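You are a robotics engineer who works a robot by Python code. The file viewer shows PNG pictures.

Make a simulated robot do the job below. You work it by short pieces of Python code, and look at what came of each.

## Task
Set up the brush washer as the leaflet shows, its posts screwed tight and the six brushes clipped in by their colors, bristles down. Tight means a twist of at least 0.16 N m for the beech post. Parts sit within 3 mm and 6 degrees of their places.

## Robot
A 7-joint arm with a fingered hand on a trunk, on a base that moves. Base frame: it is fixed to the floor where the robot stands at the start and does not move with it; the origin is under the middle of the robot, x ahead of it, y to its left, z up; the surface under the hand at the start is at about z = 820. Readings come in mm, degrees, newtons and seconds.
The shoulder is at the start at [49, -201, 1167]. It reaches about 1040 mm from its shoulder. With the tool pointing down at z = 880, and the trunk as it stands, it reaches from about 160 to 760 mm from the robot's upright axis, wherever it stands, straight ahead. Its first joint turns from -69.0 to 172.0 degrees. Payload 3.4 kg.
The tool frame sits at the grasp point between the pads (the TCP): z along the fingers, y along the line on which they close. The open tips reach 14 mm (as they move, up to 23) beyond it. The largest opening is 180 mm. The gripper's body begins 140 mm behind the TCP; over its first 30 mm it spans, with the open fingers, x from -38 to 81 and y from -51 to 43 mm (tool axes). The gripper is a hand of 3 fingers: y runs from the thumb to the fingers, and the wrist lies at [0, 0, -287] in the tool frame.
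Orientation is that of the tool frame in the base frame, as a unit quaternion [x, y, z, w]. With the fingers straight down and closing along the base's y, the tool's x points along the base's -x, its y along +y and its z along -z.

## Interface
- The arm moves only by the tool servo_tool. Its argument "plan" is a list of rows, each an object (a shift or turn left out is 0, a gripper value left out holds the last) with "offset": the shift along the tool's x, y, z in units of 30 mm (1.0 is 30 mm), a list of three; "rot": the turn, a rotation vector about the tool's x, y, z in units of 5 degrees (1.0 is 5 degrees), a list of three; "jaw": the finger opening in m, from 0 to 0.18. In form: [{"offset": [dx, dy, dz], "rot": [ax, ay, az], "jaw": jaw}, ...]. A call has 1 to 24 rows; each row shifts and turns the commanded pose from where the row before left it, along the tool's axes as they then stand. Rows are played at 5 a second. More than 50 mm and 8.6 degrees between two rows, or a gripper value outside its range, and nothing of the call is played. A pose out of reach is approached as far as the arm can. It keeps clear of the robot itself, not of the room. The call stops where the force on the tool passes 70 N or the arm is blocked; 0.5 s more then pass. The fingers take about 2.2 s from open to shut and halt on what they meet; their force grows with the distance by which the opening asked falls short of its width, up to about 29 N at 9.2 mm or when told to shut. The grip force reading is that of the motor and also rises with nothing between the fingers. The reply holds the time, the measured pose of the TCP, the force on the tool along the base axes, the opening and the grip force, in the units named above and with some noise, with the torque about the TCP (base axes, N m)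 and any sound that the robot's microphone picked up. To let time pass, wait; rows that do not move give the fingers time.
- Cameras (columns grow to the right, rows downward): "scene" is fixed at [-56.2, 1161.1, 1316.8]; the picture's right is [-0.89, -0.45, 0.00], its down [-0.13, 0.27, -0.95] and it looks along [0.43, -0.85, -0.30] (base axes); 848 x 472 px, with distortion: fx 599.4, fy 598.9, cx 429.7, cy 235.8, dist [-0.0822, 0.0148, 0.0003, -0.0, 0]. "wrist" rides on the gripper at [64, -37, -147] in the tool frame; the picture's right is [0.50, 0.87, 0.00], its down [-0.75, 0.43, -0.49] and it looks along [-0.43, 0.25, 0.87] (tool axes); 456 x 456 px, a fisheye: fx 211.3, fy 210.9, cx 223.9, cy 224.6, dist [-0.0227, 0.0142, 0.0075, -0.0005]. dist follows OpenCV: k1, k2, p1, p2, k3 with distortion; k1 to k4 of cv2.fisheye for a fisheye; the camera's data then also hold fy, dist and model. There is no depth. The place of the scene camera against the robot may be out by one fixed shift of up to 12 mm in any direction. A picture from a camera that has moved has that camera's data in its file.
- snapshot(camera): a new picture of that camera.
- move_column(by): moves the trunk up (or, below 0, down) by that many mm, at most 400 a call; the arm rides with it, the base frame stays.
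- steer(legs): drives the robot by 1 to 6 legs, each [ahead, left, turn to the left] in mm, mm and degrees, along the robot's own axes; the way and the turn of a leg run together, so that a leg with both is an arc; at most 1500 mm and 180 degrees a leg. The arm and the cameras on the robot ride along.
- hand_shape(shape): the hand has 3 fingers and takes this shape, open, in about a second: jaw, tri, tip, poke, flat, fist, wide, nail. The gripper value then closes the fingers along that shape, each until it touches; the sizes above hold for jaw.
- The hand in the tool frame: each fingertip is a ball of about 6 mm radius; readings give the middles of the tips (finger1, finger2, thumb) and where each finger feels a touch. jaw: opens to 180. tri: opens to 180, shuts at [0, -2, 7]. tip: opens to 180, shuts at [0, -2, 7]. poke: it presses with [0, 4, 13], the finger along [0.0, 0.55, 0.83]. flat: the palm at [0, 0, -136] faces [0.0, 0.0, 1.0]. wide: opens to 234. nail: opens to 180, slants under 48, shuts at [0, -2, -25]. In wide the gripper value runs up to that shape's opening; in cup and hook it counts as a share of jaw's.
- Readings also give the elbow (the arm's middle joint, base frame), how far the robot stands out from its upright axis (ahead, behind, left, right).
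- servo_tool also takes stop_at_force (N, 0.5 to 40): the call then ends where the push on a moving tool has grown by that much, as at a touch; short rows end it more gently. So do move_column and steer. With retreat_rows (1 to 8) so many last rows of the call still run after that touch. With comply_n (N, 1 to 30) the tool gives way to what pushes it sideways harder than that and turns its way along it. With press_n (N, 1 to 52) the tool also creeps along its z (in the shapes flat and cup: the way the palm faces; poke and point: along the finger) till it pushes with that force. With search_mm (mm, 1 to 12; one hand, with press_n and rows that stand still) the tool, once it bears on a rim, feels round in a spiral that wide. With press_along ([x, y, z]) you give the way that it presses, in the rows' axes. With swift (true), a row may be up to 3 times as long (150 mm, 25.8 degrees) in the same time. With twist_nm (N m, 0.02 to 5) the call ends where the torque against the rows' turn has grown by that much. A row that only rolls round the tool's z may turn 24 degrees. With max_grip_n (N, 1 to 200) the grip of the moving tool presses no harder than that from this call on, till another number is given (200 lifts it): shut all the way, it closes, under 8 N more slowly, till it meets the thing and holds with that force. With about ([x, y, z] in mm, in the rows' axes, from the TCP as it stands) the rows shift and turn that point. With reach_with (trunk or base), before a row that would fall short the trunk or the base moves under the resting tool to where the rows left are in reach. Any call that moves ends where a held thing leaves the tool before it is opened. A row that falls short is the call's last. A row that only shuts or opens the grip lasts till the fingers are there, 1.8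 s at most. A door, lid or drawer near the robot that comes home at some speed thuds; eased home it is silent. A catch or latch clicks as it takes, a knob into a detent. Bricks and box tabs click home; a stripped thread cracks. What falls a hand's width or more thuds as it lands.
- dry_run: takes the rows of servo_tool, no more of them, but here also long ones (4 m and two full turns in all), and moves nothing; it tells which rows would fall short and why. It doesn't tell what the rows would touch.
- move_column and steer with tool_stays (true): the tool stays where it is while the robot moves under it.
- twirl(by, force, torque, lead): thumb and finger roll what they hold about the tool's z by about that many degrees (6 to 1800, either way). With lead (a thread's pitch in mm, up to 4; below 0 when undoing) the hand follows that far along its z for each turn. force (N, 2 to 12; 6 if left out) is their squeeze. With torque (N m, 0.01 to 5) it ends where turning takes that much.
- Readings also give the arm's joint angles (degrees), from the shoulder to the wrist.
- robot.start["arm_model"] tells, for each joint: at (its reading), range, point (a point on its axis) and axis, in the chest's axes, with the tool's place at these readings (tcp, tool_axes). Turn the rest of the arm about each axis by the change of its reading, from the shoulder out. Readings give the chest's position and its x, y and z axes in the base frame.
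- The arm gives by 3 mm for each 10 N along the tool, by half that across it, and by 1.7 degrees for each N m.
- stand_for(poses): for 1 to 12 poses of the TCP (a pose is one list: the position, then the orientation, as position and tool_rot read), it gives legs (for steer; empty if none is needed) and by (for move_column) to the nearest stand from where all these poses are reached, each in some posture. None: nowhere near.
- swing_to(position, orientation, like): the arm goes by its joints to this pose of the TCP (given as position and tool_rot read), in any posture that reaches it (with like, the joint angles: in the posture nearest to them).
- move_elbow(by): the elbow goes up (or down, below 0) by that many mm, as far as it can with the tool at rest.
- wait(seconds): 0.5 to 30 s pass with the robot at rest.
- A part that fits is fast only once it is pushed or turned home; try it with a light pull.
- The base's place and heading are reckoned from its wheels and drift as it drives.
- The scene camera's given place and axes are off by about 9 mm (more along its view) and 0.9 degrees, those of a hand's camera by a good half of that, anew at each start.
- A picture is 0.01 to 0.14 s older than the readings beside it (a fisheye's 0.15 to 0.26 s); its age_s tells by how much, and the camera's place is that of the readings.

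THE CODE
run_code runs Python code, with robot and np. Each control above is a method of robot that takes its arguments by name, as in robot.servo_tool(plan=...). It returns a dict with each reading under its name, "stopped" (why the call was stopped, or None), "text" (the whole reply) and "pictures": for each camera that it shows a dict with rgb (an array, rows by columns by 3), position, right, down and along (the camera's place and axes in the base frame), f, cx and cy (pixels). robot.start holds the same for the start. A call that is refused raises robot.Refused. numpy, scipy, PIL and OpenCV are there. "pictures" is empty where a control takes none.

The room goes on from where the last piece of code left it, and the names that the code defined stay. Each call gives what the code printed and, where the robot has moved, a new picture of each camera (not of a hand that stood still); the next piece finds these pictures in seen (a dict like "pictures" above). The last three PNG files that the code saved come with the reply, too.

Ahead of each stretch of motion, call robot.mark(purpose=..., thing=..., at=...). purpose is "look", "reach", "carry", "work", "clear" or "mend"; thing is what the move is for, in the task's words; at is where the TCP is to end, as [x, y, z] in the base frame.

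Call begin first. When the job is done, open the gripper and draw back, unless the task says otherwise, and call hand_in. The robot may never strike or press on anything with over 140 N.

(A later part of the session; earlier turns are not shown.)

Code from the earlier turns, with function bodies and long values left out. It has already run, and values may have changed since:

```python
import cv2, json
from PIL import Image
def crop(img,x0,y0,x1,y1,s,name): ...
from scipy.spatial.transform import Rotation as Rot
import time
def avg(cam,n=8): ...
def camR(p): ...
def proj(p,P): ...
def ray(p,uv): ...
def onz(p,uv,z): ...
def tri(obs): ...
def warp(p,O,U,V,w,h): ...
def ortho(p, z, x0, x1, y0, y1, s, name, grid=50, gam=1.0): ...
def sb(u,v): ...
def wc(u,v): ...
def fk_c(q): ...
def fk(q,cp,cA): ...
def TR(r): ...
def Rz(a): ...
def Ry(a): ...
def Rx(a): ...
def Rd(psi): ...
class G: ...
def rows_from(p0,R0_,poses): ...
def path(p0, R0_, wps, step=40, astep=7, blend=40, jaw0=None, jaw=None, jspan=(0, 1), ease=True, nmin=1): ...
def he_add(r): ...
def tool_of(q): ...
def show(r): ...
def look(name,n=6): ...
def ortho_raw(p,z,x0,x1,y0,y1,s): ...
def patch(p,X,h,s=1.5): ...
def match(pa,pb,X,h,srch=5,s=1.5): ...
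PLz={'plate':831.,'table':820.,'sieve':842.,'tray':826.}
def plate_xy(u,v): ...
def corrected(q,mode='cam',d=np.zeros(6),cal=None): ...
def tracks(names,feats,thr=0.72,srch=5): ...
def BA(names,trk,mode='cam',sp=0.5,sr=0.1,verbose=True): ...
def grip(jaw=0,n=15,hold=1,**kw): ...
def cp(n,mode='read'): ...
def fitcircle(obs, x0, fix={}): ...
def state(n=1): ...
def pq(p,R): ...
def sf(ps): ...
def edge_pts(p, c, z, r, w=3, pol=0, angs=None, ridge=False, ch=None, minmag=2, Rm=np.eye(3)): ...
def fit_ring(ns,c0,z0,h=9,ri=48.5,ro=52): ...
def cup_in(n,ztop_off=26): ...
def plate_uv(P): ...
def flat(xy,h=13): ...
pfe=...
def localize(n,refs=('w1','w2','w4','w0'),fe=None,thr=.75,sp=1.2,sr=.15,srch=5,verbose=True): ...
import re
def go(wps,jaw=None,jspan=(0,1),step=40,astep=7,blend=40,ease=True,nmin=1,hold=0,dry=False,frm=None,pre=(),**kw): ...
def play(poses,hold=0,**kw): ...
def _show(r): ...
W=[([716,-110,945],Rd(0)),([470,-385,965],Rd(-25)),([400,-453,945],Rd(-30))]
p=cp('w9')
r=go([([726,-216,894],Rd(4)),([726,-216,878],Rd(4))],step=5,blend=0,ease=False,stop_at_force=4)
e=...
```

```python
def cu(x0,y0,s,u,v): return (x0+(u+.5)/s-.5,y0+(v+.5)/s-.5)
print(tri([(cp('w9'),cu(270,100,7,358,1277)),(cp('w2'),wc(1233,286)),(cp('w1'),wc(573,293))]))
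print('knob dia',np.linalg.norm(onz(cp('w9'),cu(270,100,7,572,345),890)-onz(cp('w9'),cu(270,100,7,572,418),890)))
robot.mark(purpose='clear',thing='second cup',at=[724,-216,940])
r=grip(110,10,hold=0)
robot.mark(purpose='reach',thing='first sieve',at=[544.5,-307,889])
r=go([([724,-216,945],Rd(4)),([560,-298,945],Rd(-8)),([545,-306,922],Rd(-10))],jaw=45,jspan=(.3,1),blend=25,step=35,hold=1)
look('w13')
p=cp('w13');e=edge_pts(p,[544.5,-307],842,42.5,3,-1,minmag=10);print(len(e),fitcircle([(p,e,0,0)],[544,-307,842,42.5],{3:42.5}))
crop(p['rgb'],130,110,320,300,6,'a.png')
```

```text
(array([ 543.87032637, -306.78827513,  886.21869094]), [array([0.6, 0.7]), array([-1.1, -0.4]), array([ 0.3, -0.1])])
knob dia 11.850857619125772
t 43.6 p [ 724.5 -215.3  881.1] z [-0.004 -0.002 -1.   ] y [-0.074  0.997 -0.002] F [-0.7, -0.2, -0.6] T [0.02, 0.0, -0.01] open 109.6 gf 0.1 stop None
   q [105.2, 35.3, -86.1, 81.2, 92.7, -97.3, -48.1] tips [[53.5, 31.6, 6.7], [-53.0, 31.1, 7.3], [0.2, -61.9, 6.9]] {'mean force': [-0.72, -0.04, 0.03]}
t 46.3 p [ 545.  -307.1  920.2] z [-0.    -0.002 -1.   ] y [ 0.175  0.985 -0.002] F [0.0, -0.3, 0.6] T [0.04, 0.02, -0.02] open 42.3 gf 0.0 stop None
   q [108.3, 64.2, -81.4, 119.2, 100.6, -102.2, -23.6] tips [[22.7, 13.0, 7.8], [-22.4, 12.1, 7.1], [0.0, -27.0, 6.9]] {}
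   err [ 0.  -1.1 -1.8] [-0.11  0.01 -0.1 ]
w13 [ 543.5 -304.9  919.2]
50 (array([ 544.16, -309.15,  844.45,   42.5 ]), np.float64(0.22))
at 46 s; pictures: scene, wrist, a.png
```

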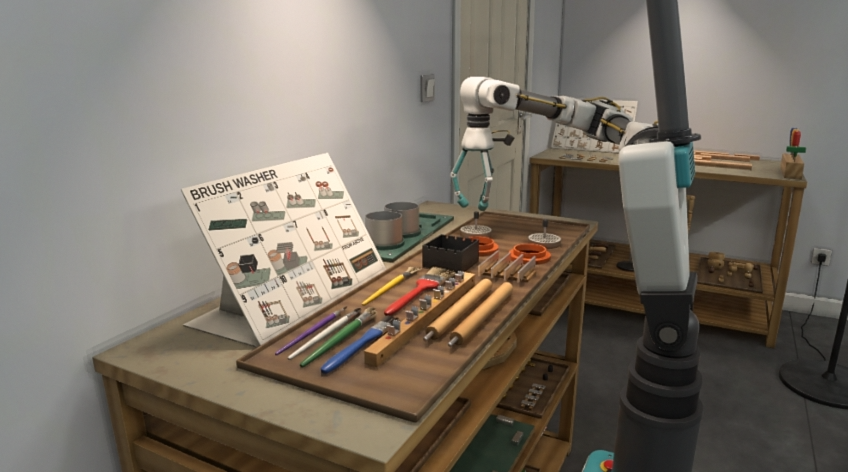

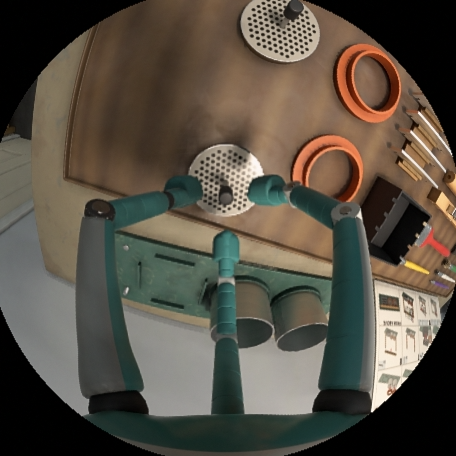

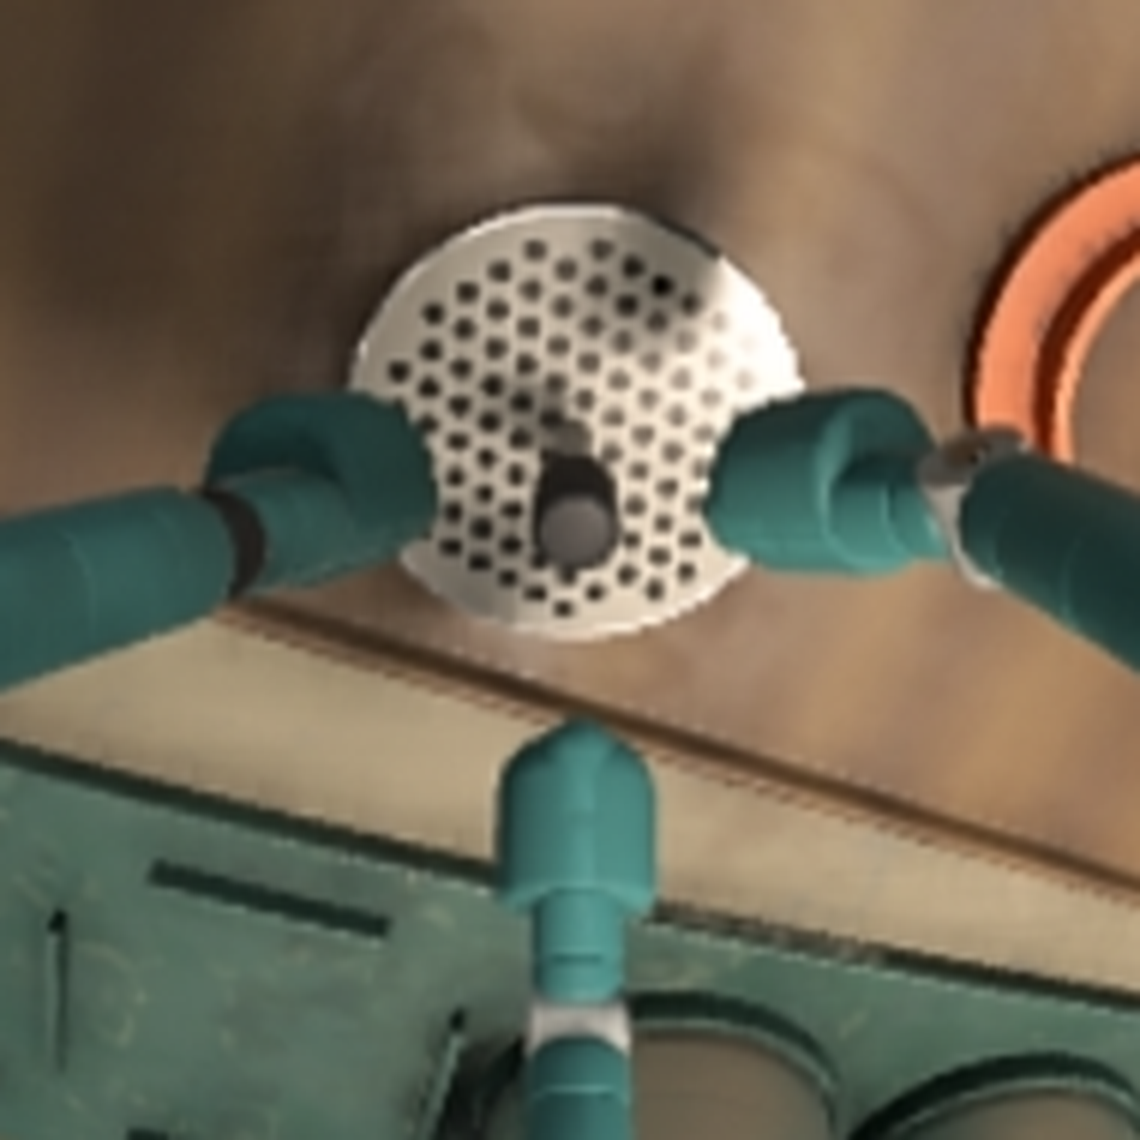

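```python
def match2(A,B,s=1.5):
    c=cv2.matchTemplate(B,A,cv2.TM_CCOEFF_NORMED);i,j=np.unravel_index(c.argmax(),c.shape)
    if i in(0,c.shape[0]-1) or j in(0,c.shape[1]-1): return None
    g=np.array([c[i+1,j]-c[i-1,j],c[i,j+1]-c[i,j-1]])/2
    xy=(c[i+1,j+1]-c[i+1,j-1]-c[i-1,j+1]+c[i-1,j-1])/4
    Hh=np.array([[c[i+1,j]-2*c[i,j]+c[i-1,j],xy],[xy,c[i,j+1]-2*c[i,j]+c[i,j-1]]])
    ev=np.linalg.eigvalsh(-Hh)
    if ev[0]<0.012 or ev[0]<0.15*ev[1]: return None
    d=-np.linalg.solve(Hh,g);m=(c.shape[0]-1)/2
    return np.array([-(i+d[0]-m)/s,-(j+d[1]-m)/s,0]),c[i,j]
def tracks(names,feats,thr=0.75,srch=6,s=1.5):
    out=[];C={n:cp(n) for n in names}
    for pl,xy,h in feats:
        X=np.r_[xy,PLz[pl]];P={}
        for n in names:
            im,ok=patch(C[n],X,h+srch+6,s)
            if ok: k=int(6*s);P[n]=im[k:-k,k:-k]
        best=[];k=int(srch*s)
        for ra in P:
            ob=[(ra,proj(C[ra],X))];A=P[ra][k:-k,k:-k]
            for rb in P:
                if rb==ra: continue
                m=match2(A,P[rb],s)
                if m is not None and m[1]>thr: ob.append((rb,proj(C[rb],X+m[0])))
            if len(ob)>len(best): best=ob
        if len(best)>2: out.append((pl,X,best))
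    return out
names=['w0','w1','w2','w3','w4','w5','w7','w8','w9','w10','w11','w12','w13']
fe2=pfe+[('tray',np.array([x,y]),20) for x in range(320,590,40) for y in (-490,-440,-390,-255)]
t=time.time();trk=tracks(names,fe2)
# add sieve discs as points
for c in([544.3,-307],[353,-315]):
    ob=[]
    for n in names:
        p=cp(n);u=proj(p,np.r_[c,842.5])
        if np.hypot(u[0]-224,u[1]-224)>205: continue
        e=edge_pts(p,c,842.5,42.5,4,-1,minmag=10)
        if len(e)<25: continue
        f,m=fitcircle([(p,e,0,0)],c+[842.5,42.5],{2:842.5})
        if m<.4: ob.append((n,proj(p,f[:3])))
    print([o[0] for o in ob]);trk.append(('sieve',np.r_[c,842.5],ob))
print(len(trk),time.time()-t)
out={}
for m in('cam','read'): out[m]=BA(names,trk,m,sp=.7,sr=.1)
print(time.time()-t)
```

```text
['w0', 'w1', 'w10', 'w13']
['w9', 'w10']
70 32.52082967758179
cam cost 212.9 med px 0.09 cal [ 0.85  0.44  0.34  0.01 -0.27 -0.03] sd [1.06 1.05 3.   0.04 0.07 0.08] {'plate': np.float64(833.1), 'sieve': np.float64(841.4), 'table': np.float64(820.6)}
   w0 42 [-0.4   0.74 -0.03 -0.   -0.01  0.14]
   w1 48 [-1.06 -0.42 -0.67 -0.01  0.1  -0.  ]
   w2 25 [-0.65  0.59  0.29  0.11  0.03  0.01]
   w3 34 [-0.44 -1.37 -0.71 -0.02 -0.02 -0.03]
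   w4 25 [-0.1   0.35  0.44 -0.06 -0.04 -0.02]
   w5 23 [ 0.71 -0.4   0.35  0.03 -0.04  0.  ]
   w7 20 [-0.37  1.24 -1.33  0.11  0.05 -0.05]
   w8 19 [-0.83 -0.33 -0.77 -0.11  0.01  0.  ]
   w9 21 [ 1.78  0.86  0.92  0.03 -0.15  0.05]
   w10 22 [-0.38 -0.02 -0.45  0.09  0.07 -0.02]
   w11 22 [ 0.31 -0.59  1.09 -0.1  -0.01  0.02]
   w12 22 [ 0.57 -0.65  0.05 -0.03 -0.03 -0.07]
   w13 27 [ 0.85  0.    0.82 -0.05 -0.1  -0.03]
read cost 212.6 med px 0.09 cal [ 0.15  0.71 -0.04  0.03 -0.2  -0.26] sd [1.06 1.06 3.   0.04 0.07 0.08] {'plate': np.float64(832.9), 'sieve': np.float64(841.1), 'table': np.float64(820.5)}
   w0 42 [-0.47  0.06 -0.03 -0.01 -0.03 -0.03]
   w1 48 [-0.62  0.13  0.73 -0.05  0.06  0.09]
   w2 25 [-0.67  0.13 -0.32  0.1   0.07 -0.01]
   w3 34 [-0.77 -1.35  0.49  0.   -0.03  0.07]
   w4 25 [ 0.8   0.96 -0.33 -0.09 -0.11  0.02]
   w5 23 [ 0.49 -0.83  0.22  0.06 -0.03  0.01]
   w7 20 [-0.13  0.31 -1.09  0.09  0.04 -0.05]
   w8 19 [-0.17 -0.07 -0.18 -0.12 -0.01  0.02]
   w9 21 [ 1.66  1.26  0.87  0.08 -0.11 -0.03]
   w10 22 [ 0.25 -0.78 -0.54  0.05  0.05 -0.03]
   w11 22 [ 0.59 -1.34  0.57 -0.07 -0.02  0.01]
   w12 22 [-0.3   0.11  0.03 -0.06 -0.03 -0.06]
   w13 27 [-0.65  1.42 -0.42  0.06  0.01  0.01]
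54.47352433204651
at 46 s; pictures: none, as the robot has not moved
```

```python
def disc(q):
    p,R=tool_of(q);return np.r_[q['tR'].T@(p-q['tp']),Rot.from_matrix(q['tR'].T@R).as_rotvec(degrees=True)]
G.dm=np.mean([disc(G.pics[n]) for n in names],0);print(G.dm.round(2),np.std([disc(G.pics[n]) for n in names],0).round(2))
def tpose(q,d=np.zeros(6)):
    e=.5*(disc(q)-G.dm);p=q['tp']+q['tR']@e[:3];R=q['tR']@Rot.from_rotvec(np.radians(e[3:])).as_matrix()
    return p+d[:3],Rot.from_rotvec(np.radians(d[3:])).as_matrix()@R
def corrected(q,mode='read',d=np.zeros(6),cal=None):
    cal=G.cal if cal is None else cal
    if '_tp' not in q: q['_tp']=tpose(q)
    p,R=q['_tp'];p=p+d[:3];R=Rot.from_rotvec(np.radians(d[3:])).as_matrix()@R
    C=G.hR@Rot.from_rotvec(np.radians(cal[3:])).as_matrix().T@R.T
    o=dict(q);o['position']=p+R@(G.ht+cal[:3]);o['right'],o['down'],o['along']=C;o['P']=p;o['R']=R;return o
G.ht_prior=np.array([-.7,.5,0])
cal,D,z=BA(names,trk,'read',sp=.6,sr=.08)
# move the lateral part to the value that the held cup showed
dc=G.ht_prior-cal[:3];dc[2]=0;cal=cal.copy();cal[:3]+=dc
sh=np.mean([G.pics[n]['tR']@dc for n in names],0)
for n in names: D[n]=D[n].copy();D[n][:3]+=sh-G.pics[n]['tR']@dc
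G.cal=cal;G.D=D;PLz.update({k:float(v) for k,v in z.items()});print(cal,sh)
print(cup_in('w8'),cup_in('w12'))
G.D.pop('w13')
p=cp('w13');e=edge_pts(p,[544.5,-307],842,42.5,3,-1,minmag=10);f,_=fitcircle([(p,e,0,0)],[544,-307,842,42.5],{2:842});print(f,p['P'],G.cmd[0])
print(onz(p,cu(130,110,6,578,533),887))
```

```text
[ 0.07  0.86 -0.23  0.03  0.09 -0.18] [0.79 0.74 0.95 0.06 0.09 0.08]
read cost 214.3 med px 0.09 cal [ 0.41  0.75  0.17  0.02 -0.18 -0.23] sd [0.94 0.93 3.   0.04 0.06 0.07] {'plate': np.float64(832.8), 'sieve': np.float64(841.0), 'table': np.float64(820.3)}
   w0 42 [-0.34  0.39  0.01 -0.01 -0.01  0.05]
   w1 48 [-0.83 -0.16 -0.01 -0.03  0.07  0.04]
   w2 25 [-0.65  0.38 -0.03  0.09  0.04 -0.01]
   w3 34 [-0.56 -1.36 -0.16 -0.02 -0.01  0.02]
   w4 25 [ 0.34  0.64 -0.04 -0.06 -0.06 -0.01]
   w5 23 [ 0.57 -0.58  0.24  0.03 -0.03  0.  ]
   w7 20 [-0.27  0.8  -1.18  0.09  0.03 -0.05]
   w8 19 [-0.48 -0.2  -0.34 -0.09  0.    0.  ]
   w9 21 [ 1.66  1.01  0.93  0.05 -0.12  0.02]
   w10 22 [-0.09 -0.38 -0.53  0.05  0.05 -0.02]
   w11 22 [ 0.44 -0.97  0.84 -0.07 -0.01  0.02]
   w12 22 [ 0.1  -0.28  0.06 -0.03 -0.02 -0.06]
   w13 27 [ 0.12  0.7   0.22  0.01 -0.04 -0.  ]
[-0.7         0.5         0.17120693  0.0234843  -0.184641   -0.23200511] [ 1.01506996 -0.42971309 -0.00310746]
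(array([ 715.27, -108.3 ,  908.49,   45.7 ]), np.float64(0.17)) (array([ 723.58, -215.12,  908.27,   45.7 ]), np.float64(0.24))
[ 544.09 -306.25  842.     42.77] [ 544.20745997 -306.43682961  919.6067535 ] [ 545. -306.  922.]
[ 545.40807401 -305.24593012  887.        ]
at 46 s; pictures: none, as the robot has not moved
```

```python
r=go([([545.2,-305.5,887.5],Rd(-10))],jaw=26,step=18)
r=grip(3,10)
look('w14');crop(G.pics['w14']['rgb'],130,110,320,300,6,'a.png')
```

```text
t 47.7 p [ 545.1 -305.3  886.6] z [-0.    -0.002 -1.   ] y [ 0.173  0.985 -0.002] F [-0.3, 0.0, 0.4] T [-0.01, 0.0, -0.04] open 26.0 gf 0.0 stop None
   q [104.9, 64.9, -82.6, 120.5, 97.3, -99.2, -23.7] tips [[15.4, 8.6, 6.0], [-16.6, 8.6, 6.4], [-0.1, -19.9, 7.4]] {}
   err [-0.1  0.2 -0.9] [-0.11  0.01  0.02]
t 49.2 p [ 545.1 -305.   886.3] z [-0.    -0.002 -1.   ] y [ 0.173  0.985 -0.002] F [0.5, 0.9, 0.1] T [0.03, 0.01, 0.01] open 10.1 gf 10.0 stop None
   q [104.9, 64.9, -82.6, 120.6, 97.3, -99.1, -23.7] tips [[9.2, 4.5, 6.6], [-11.1, 5.4, 6.7], [-0.3, -7.7, 6.3]] {'mean force': [0.11, -0.07, 0.21], 'touch': [[6.1, 5.1, 6.8], [-7.7, 4.7, 7.4], [-0.7, -4.0, 7.0]]}
w14 [ 544.4 -305.7  887.3]
at 49 s; pictures: scene, wrist, a.png
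```

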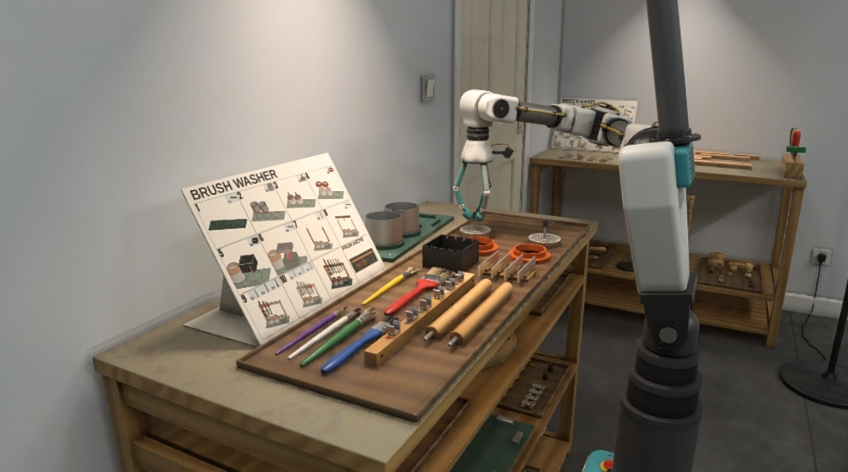

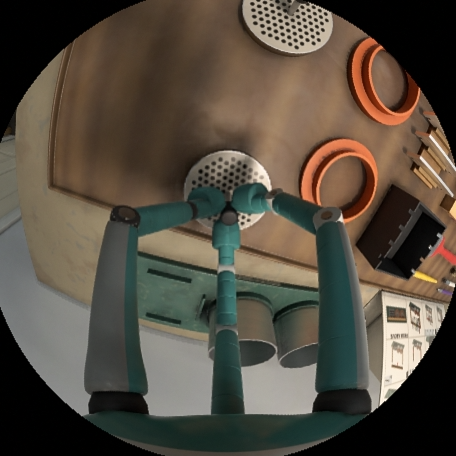

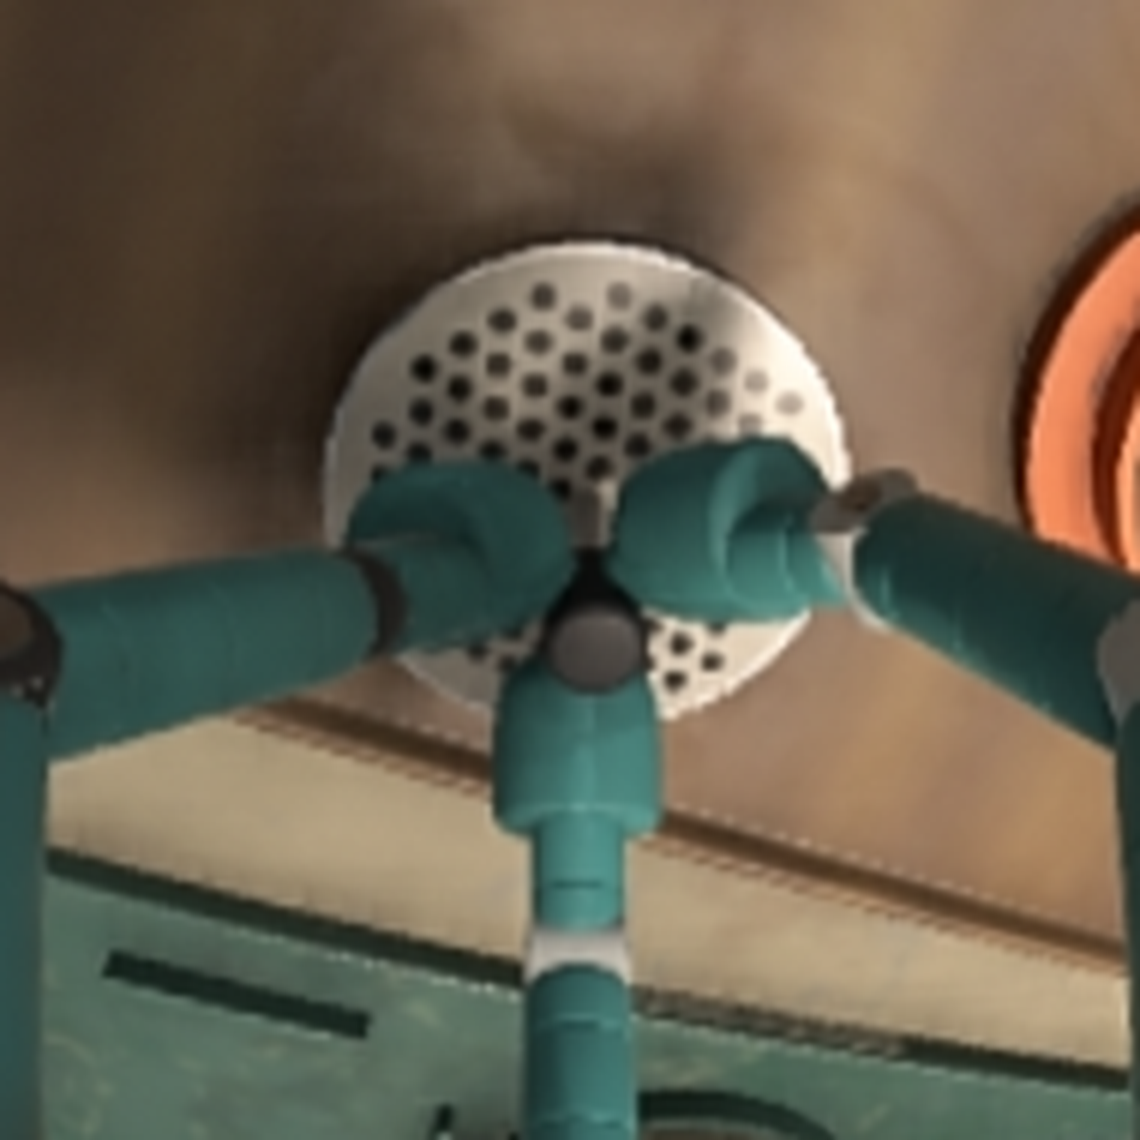

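```python
robot.mark(purpose='carry',thing='first sieve',at=[715,-110,897])
r=go([([548,-303,950],Rd(-10)),([640,-200,995],Rd(-4)),([716,-110,995],Rd(0)),([716,-110,980],Rd(0))],step=35,blend=30,hold=2)
look('w15');localize('w15')
def sieve_in(n,off=45):
    p=cp(n);c=p['P']+off*p['R'][:,2]
    e=edge_pts(p,c[:2],c[2],42.5,4,-1,minmag=8);f,m=fitcircle([(p,e,0,0)],[c[0],c[1],c[2],42.5],{2:c[2]})
    e=edge_pts(p,f[:2],c[2],f[3],1.5,-1,minmag=8)
    return fitcircle([(p,e,0,0)],[c[0],c[1],c[2],42.5],{2:c[2]}),len(e),p['P'].round(1)
print(sieve_in('w14'));print(sieve_in('w15'))
crop(G.pics['w15']['rgb'],130,110,320,300,6,'a.png')
```

```text
t 52.5 p [ 713.6 -110.3  978.1] z [-0.004 -0.002 -1.   ] y [-0.002  1.    -0.002] F [0.2, -0.3, -1.0] T [-0.01, -0.01, -0.01] open 10.1 gf 10.2 stop None
   q [115.2, 24.0, -86.4, 76.6, 100.7, -102.5, -36.0] tips [[8.5, 7.7, 7.3], [-12.1, 5.3, 7.4], [-0.7, -8.6, 6.0]] {'mean force': [0.2, 0.41, -0.8], 'touch': [[5.3, 5.6, 7.7], [-8.7, 3.9, 7.1], [-0.8, -4.2, 6.8]]}
   err [-2.4 -0.3 -1.9] [-0.11  0.23  0.11]
w15 [ 713.1 -109.4  978.5]
loc w15 24 D [ 0.84  0.42  0.81 -0.1  -0.03  0.08] med 0.17
((array([ 545.69, -303.33,  841.7 ,   43.  ]), np.float64(0.17)), 51, array([ 544.7, -305.8,  886.7]))
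((array([ 714.74, -107.4 ,  933.98,   42.97]), np.float64(0.28)), 44, array([ 714.2, -109.8,  979. ]))
at 53 s; pictures: scene, wrist, a.png
```

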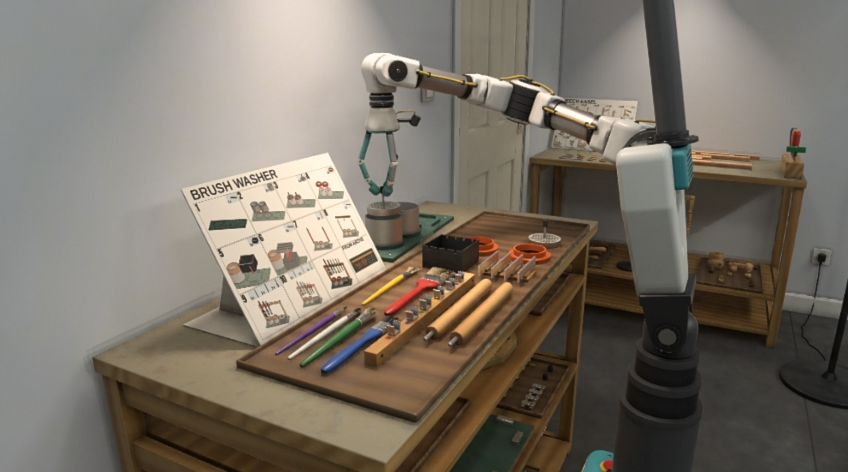

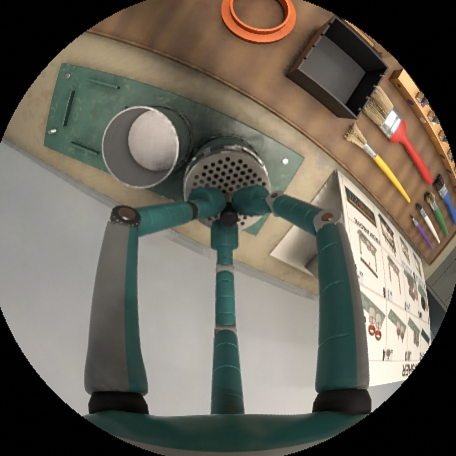

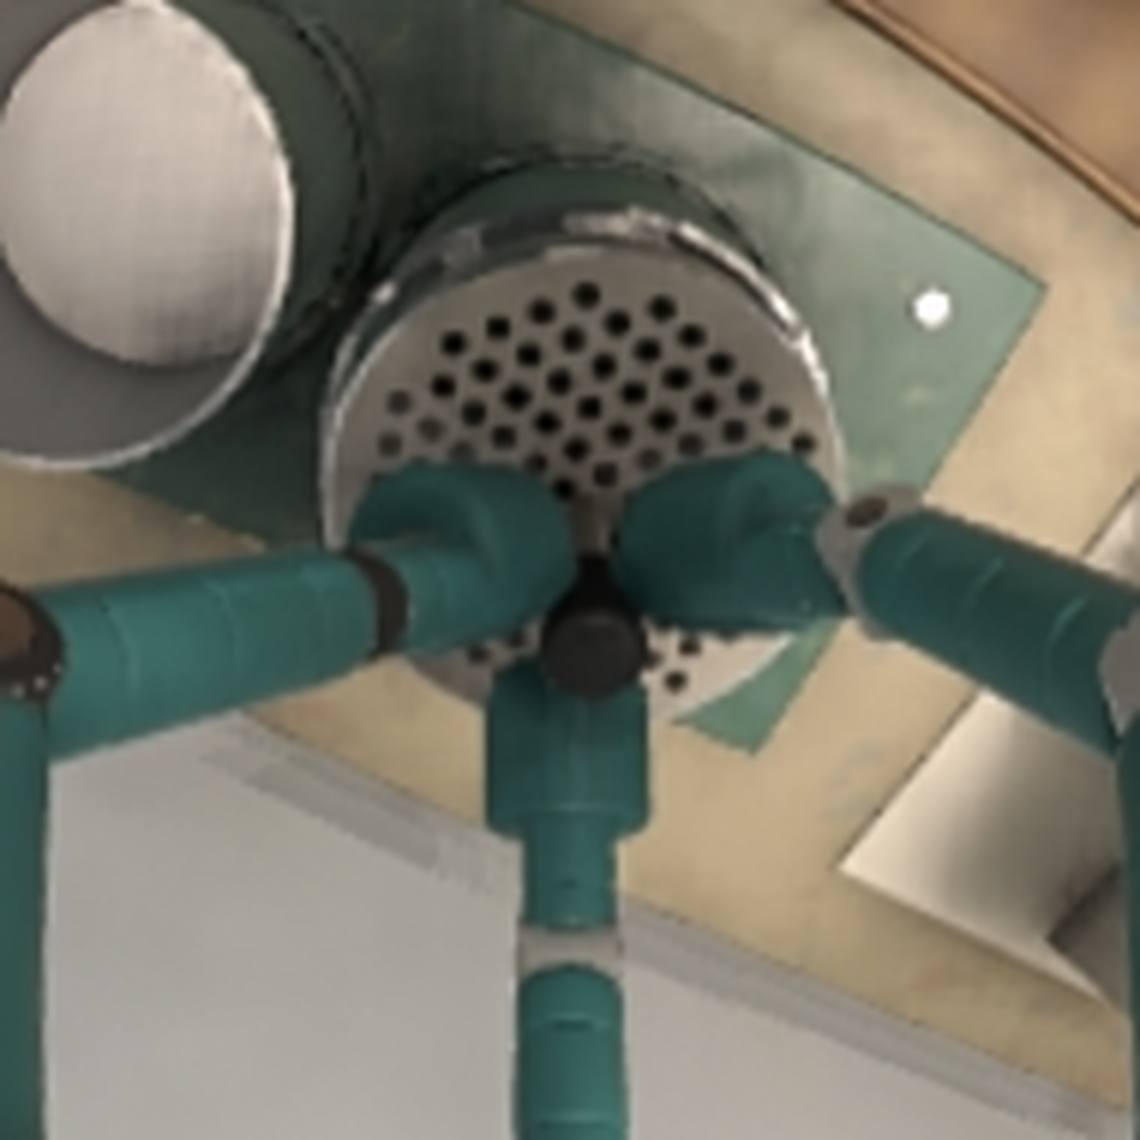

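```python
r=go([([716.4,-110.8,975],Rd(0)),([716.2,-110.8,893],Rd(0))],step=8,blend=0,ease=False,stop_at_force=3)
look('w16');print(sieve_in('w16'));crop(G.pics['w16']['rgb'],130,110,320,300,6,'a.png')
```

```text
t 56.8 p [ 714.1 -110.8  895.9] z [-0.004 -0.002 -1.   ] y [-0.002  1.    -0.002] F [-0.7, 0.0, 0.8] T [0.01, 0.0, 0.0] open 9.3 gf 10.0 stop stopped in row 11: the force on the tool changed by as much as was asked; the commanded pose now lies on the row's line, as far along as the tool got
   q [108.9, 26.3, -88.8, 81.7, 96.4, -96.2, -34.3] tips [[8.6, 5.7, 6.9], [-10.9, 7.9, 7.2], [0.5, -8.2, 7.3]] {'touch': [[6.0, 5.3, 6.5], [-6.8, 4.7, 6.7], [0.1, -4.2, 7.1]]}
   err [-2.1  0.   0. ] [-0.11  0.23  0.11]
w16 [ 714.9 -109.5  895.3]
((array([ 709.4 , -111.43,  850.47,   41.56]), np.float64(0.36)), 31, array([ 714.5, -110.6,  895.5]))
at 57 s; pictures: scene, wrist, a.png
```

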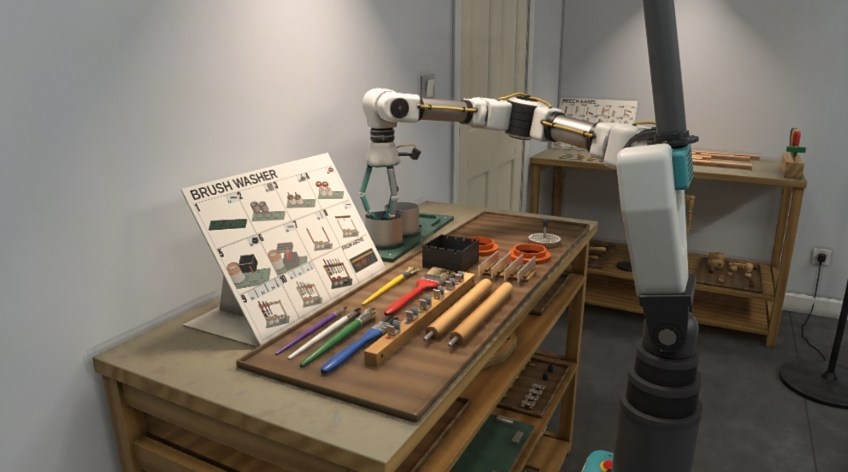

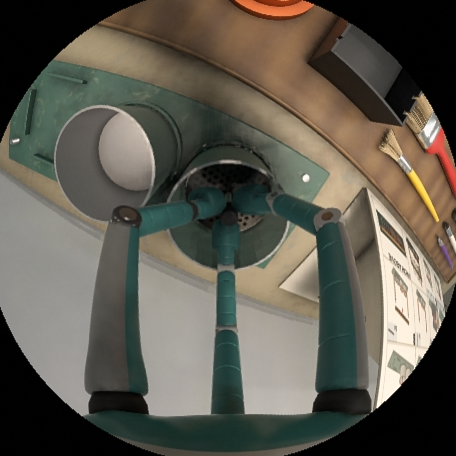

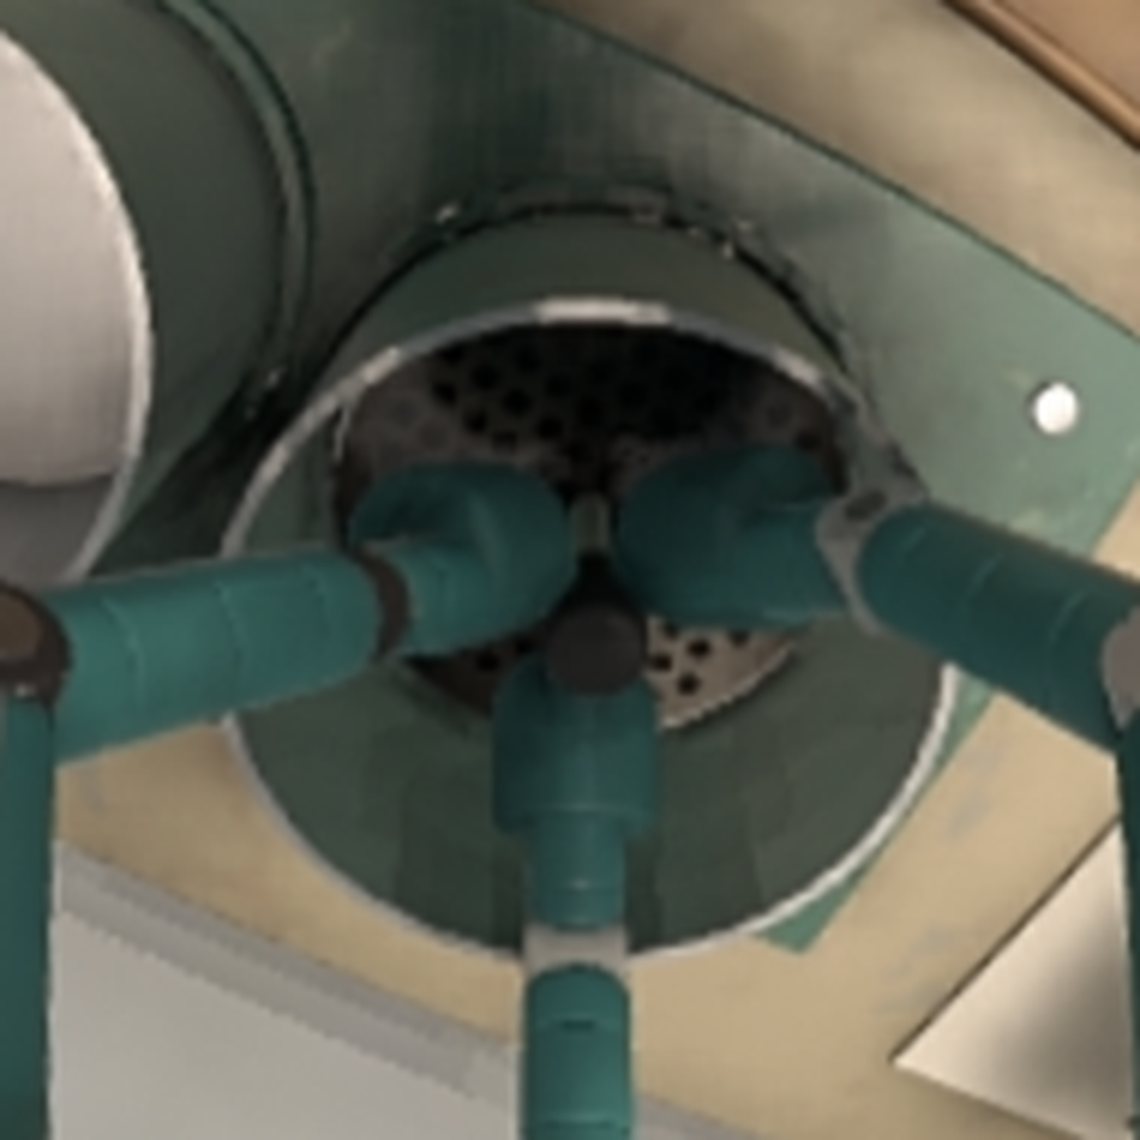

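```python
W=[([715,-110,950],Rd(0)),([400,-288,955],Rd(-17)),([354,-314,922],Rd(-20))]
go(W+[([354,-314,886],None)],dry=True)
robot.mark(purpose='clear',thing='first sieve',at=[715,-110,950])
r=grip(24,10,hold=0)
robot.mark(purpose='reach',thing='second sieve',at=[354,-314,887])
r=go(W,jaw=40,jspan=(.3,.8),blend=25,hold=1)
look('w17')
p=cp('w17');e=edge_pts(p,[353,-314],841.7,43,4,-1,minmag=10);f,_=fitcircle([(p,e,0,0)],[353,-314,842,43],{2:841.7});print(len(e),f,p['P'])
crop(p['rgb'],0,0,456,456,3,'a.png')
```

```text
15 would fall short: row 13, 14, 15 (row 13: joint 4 at its end (1 is at the shoulder); short by 34.0 mm and 2.0 degrees; another posture of the arm reaches the last pose; with reach_with the robot looks for a place from which the rows are in reach)
t 58.0 p [ 714.2 -110.7  896.1] z [-0.004 -0.002 -1.   ] y [-0.002  1.    -0.002] F [0.6, 0.8, -0.8] T [0.01, 0.02, 0.01] open 24.8 gf 0.0 stop None
   q [108.9, 26.3, -88.8, 81.7, 96.4, -96.2, -34.3] tips [[15.6, 8.9, 7.5], [-16.5, 9.0, 7.3], [0.2, -17.8, 7.4]] {'mean force': [-0.06, -0.04, 0.14]}
t 61.7 p [ 384.  -297.4  945.2] z [-0.004 -0.001 -1.   ] y [ 0.304  0.953 -0.003] F [-0.3, 0.3, 0.0] T [-0.04, -0.02, -0.01] open 40.6 gf 0.0 stop None
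   q [116.9, 79.4, -82.8, 144.7, 112.5, -101.8, -4.5] tips [[23.5, 12.9, 7.5], [-22.9, 12.8, 7.0], [-0.2, -26.9, 6.5]] {'out of reach, approached as far as the arm can': 'row 13 (row 13: joint 4 at its end (1 is at the shoulder); short by 29.0 mm and 1.0 degrees)'}
   err [30.  16.6 23.2] [-0.07  0.25  2.28]
w17 [ 383.2 -295.8  945. ]
72 [ 354.51 -314.04  841.7    43.12] [ 383.4966235  -296.99559743  944.99393614]
at 62 s; pictures: scene, wrist, a.png
```

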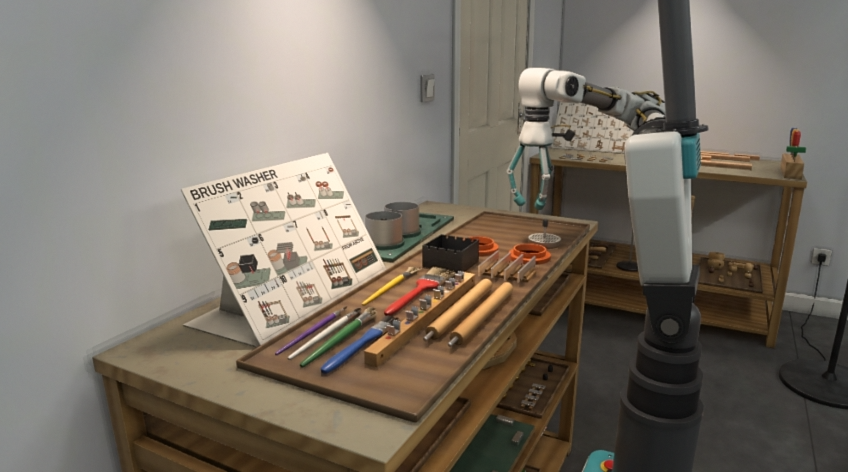

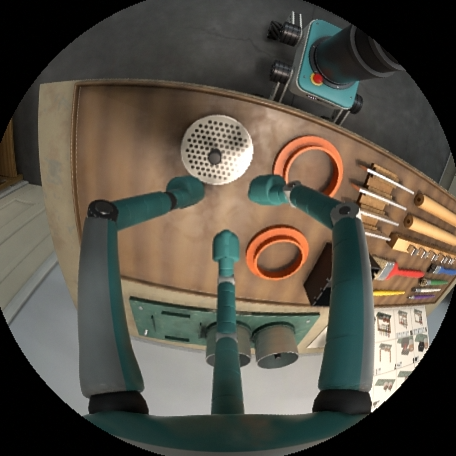

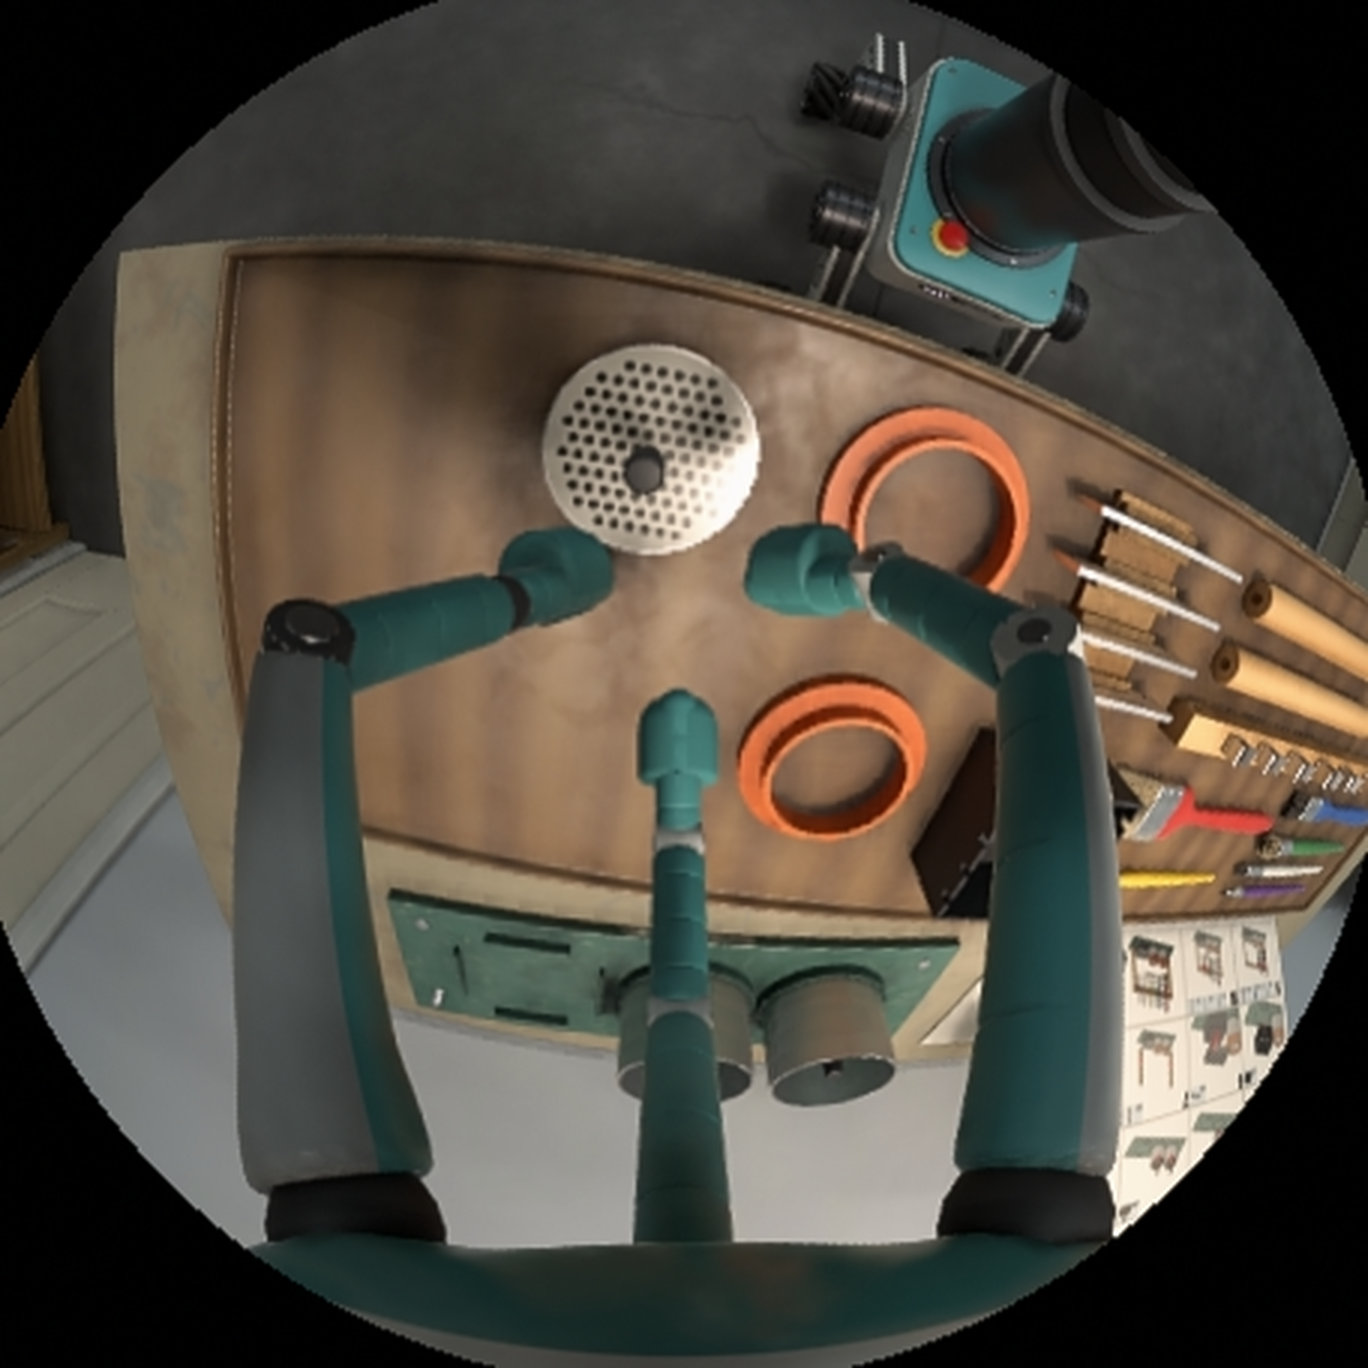

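```python
print(G.last['chest position'],G.last['trunk travel left (down, up)'])
q=list(G.last['joint angles']);pp=fk_c(q)[2];print('sh-wrist',np.linalg.norm(pp[5]-pp[1]))
p=cp('w17')
Image.fromarray(np.hstack([ortho(p,z,-350,350,-350,350,1.2,None,gam=.6) for z in(50,120)])).save('a.png')
print(tri([(p,wc(952,235)),(cp('w0'),wc(845,153)),(cp('w9'),(343,65))]))
print(tri([(p,wc(820,92)),(cp('w9'),(281,22))]))
robot.mark(purpose='reach',thing='second sieve',at=[354,-314,887])
r=robot.move_column(by=150,tool_stays=True);show(r);print(r['chest position'],r['trunk travel left (down, up)'])
G.cmd=TR(r)
def reach(wps,**kw):
    p,R=G.cmd
    poses=path(p,R,wps,**kw)
    k=max(1,int(np.ceil(len(poses)/23)));sub=poses[k-1::k]
    if sub[-1] is not poses[-1]: sub=sub+[poses[-1]]
    t=robot.dry_run(plan=rows_from(p,R,sub))['text'].split('\nfingertips')[0]
    ok=t.startswith('every row is in reach')
    if not ok: print(t)
    return ok
print(reach([([354,-314,915],Rd(-20)),([354,-314,886],None),([365,-310,950],None),([640,-235,995],Rd(-4)),([723,-216,995],Rd(0)),([723,-216,895],None)]))
```

```text
[48.7, -5.5, 1119.2] [-204.0, 338.0]
sh-wrist 348.1407518245052
(array([ 92.58184582, -50.89193172, 404.01738669]), [array([0.7, 0.5]), array([-0.5,  0.1]), array([-0.3, -0.7])])
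(array([-164.72922904, -197.39153789,  113.05452524]), [array([ 0., -0.]), array([-0.,  0.])])
t 62.1 p [ 384.3 -297.4  945.3] z [-0.004 -0.001 -1.   ] y [ 0.304  0.953 -0.003] F [-0.1, 0.9, 0.4] T [0.01, -0.03, 0.0] open 40.6 gf 0.2 stop None
   q [116.9, 79.4, -82.8, 144.7, 112.5, -101.8, -4.5] tips [[23.5, 12.9, 7.5], [-22.9, 12.8, 7.0], [-0.2, -26.9, 6.5]] {'out of reach, approached as far as the arm can': 'row 1'}
[49.0, -5.5, 1119.2] [-226.0, 316.0]
would fall short: row 1, 2 (row 1: joint 4 at its end (1 is at the shoulder); short by 21.0 mm and 1.0 degrees; another posture of the arm reaches the last pose; with reach_with the robot looks for a place from which the rows are in reach)
False
at 62 s; pictures: scene, wrist, a.png
```

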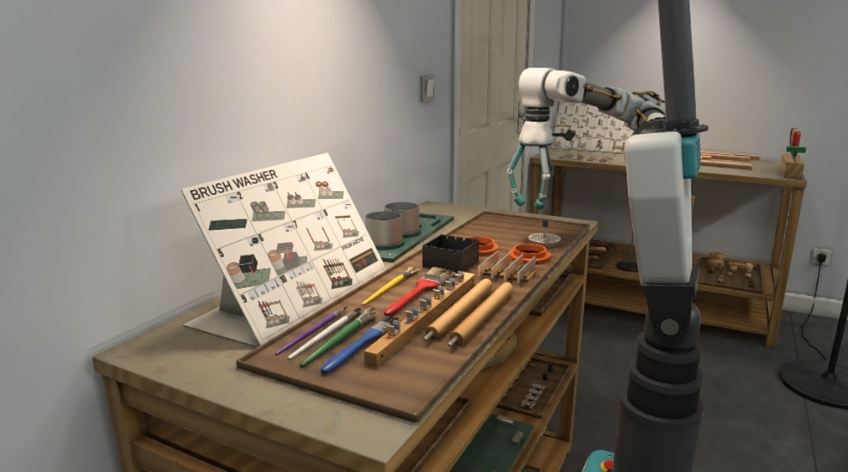

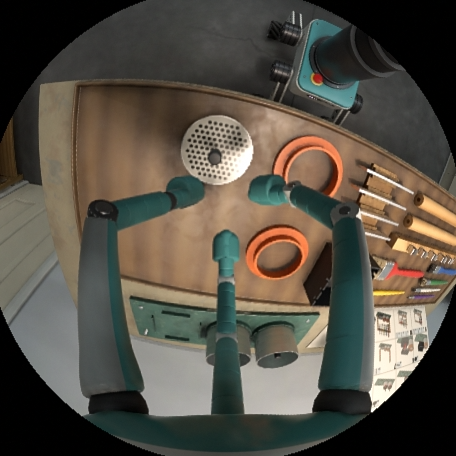

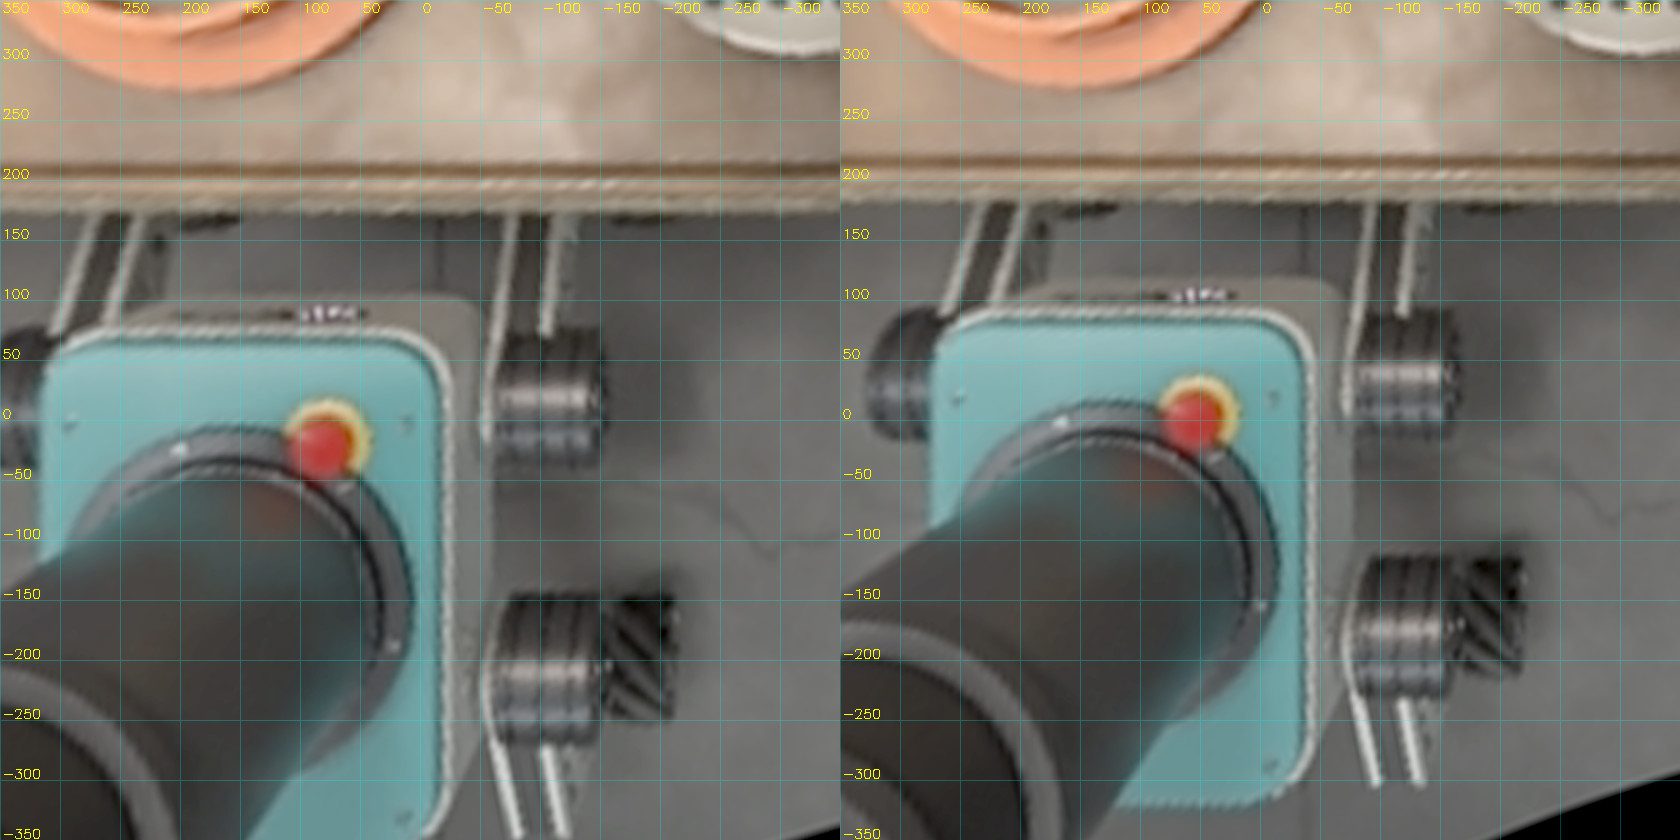

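```python
r=robot.move_column(by=35);show(r);print(r['chest position'],r['trunk travel left (down, up)'])
r=robot.move_column(by=115,tool_stays=True);show(r);print(r['chest position'],r['trunk travel left (down, up)'])
G.cmd=TR(r)
print(reach([([354,-314,915],Rd(-20)),([354,-314,886],None),([365,-310,950],None),([640,-235,995],Rd(-4)),([723,-216,995],Rd(0)),([723,-216,895],None)]))
```

```text
t 63.9 p [ 382.6 -297.7  977.9] z [-0.004 -0.001 -1.   ] y [ 0.304  0.953 -0.003] F [0.8, -0.1, -0.1] T [-0.03, 0.02, 0.0] open 40.6 gf 0.1 stop None
   q [119.6, 78.1, -84.3, 142.7, 114.8, -102.8, -4.7] tips [[23.5, 12.9, 7.5], [-22.9, 12.8, 7.0], [-0.2, -26.9, 6.5]] {'out of reach, approached as far as the arm can': 'row 1'}
[43.2, -5.1, 1135.5] [-242.0, 300.0]
t 66.5 p [ 382.4 -298.2  977.5] z [-0.004 -0.001 -1.   ] y [ 0.304  0.953 -0.003] F [0.4, 0.3, -0.1] T [-0.02, -0.01, -0.01] open 40.6 gf 0.1 stop None
   q [104.7, 77.6, -99.5, 142.9, 93.9, -90.0, -7.3] tips [[23.5, 12.9, 7.5], [-22.9, 12.8, 7.0], [-0.2, -26.9, 6.5]] {}
[12.4, -7.1, 1248.8] [-357.0, 185.0]
would fall short: row 2 (row 2: joint 4 at its end (1 is at the shoulder); short by 19.0 mm and 1.0 degrees; another posture of the arm reaches the last pose; with reach_with the robot looks for a place from which the rows are in reach)
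False
at 67 s; pictures: scene, wrist
```

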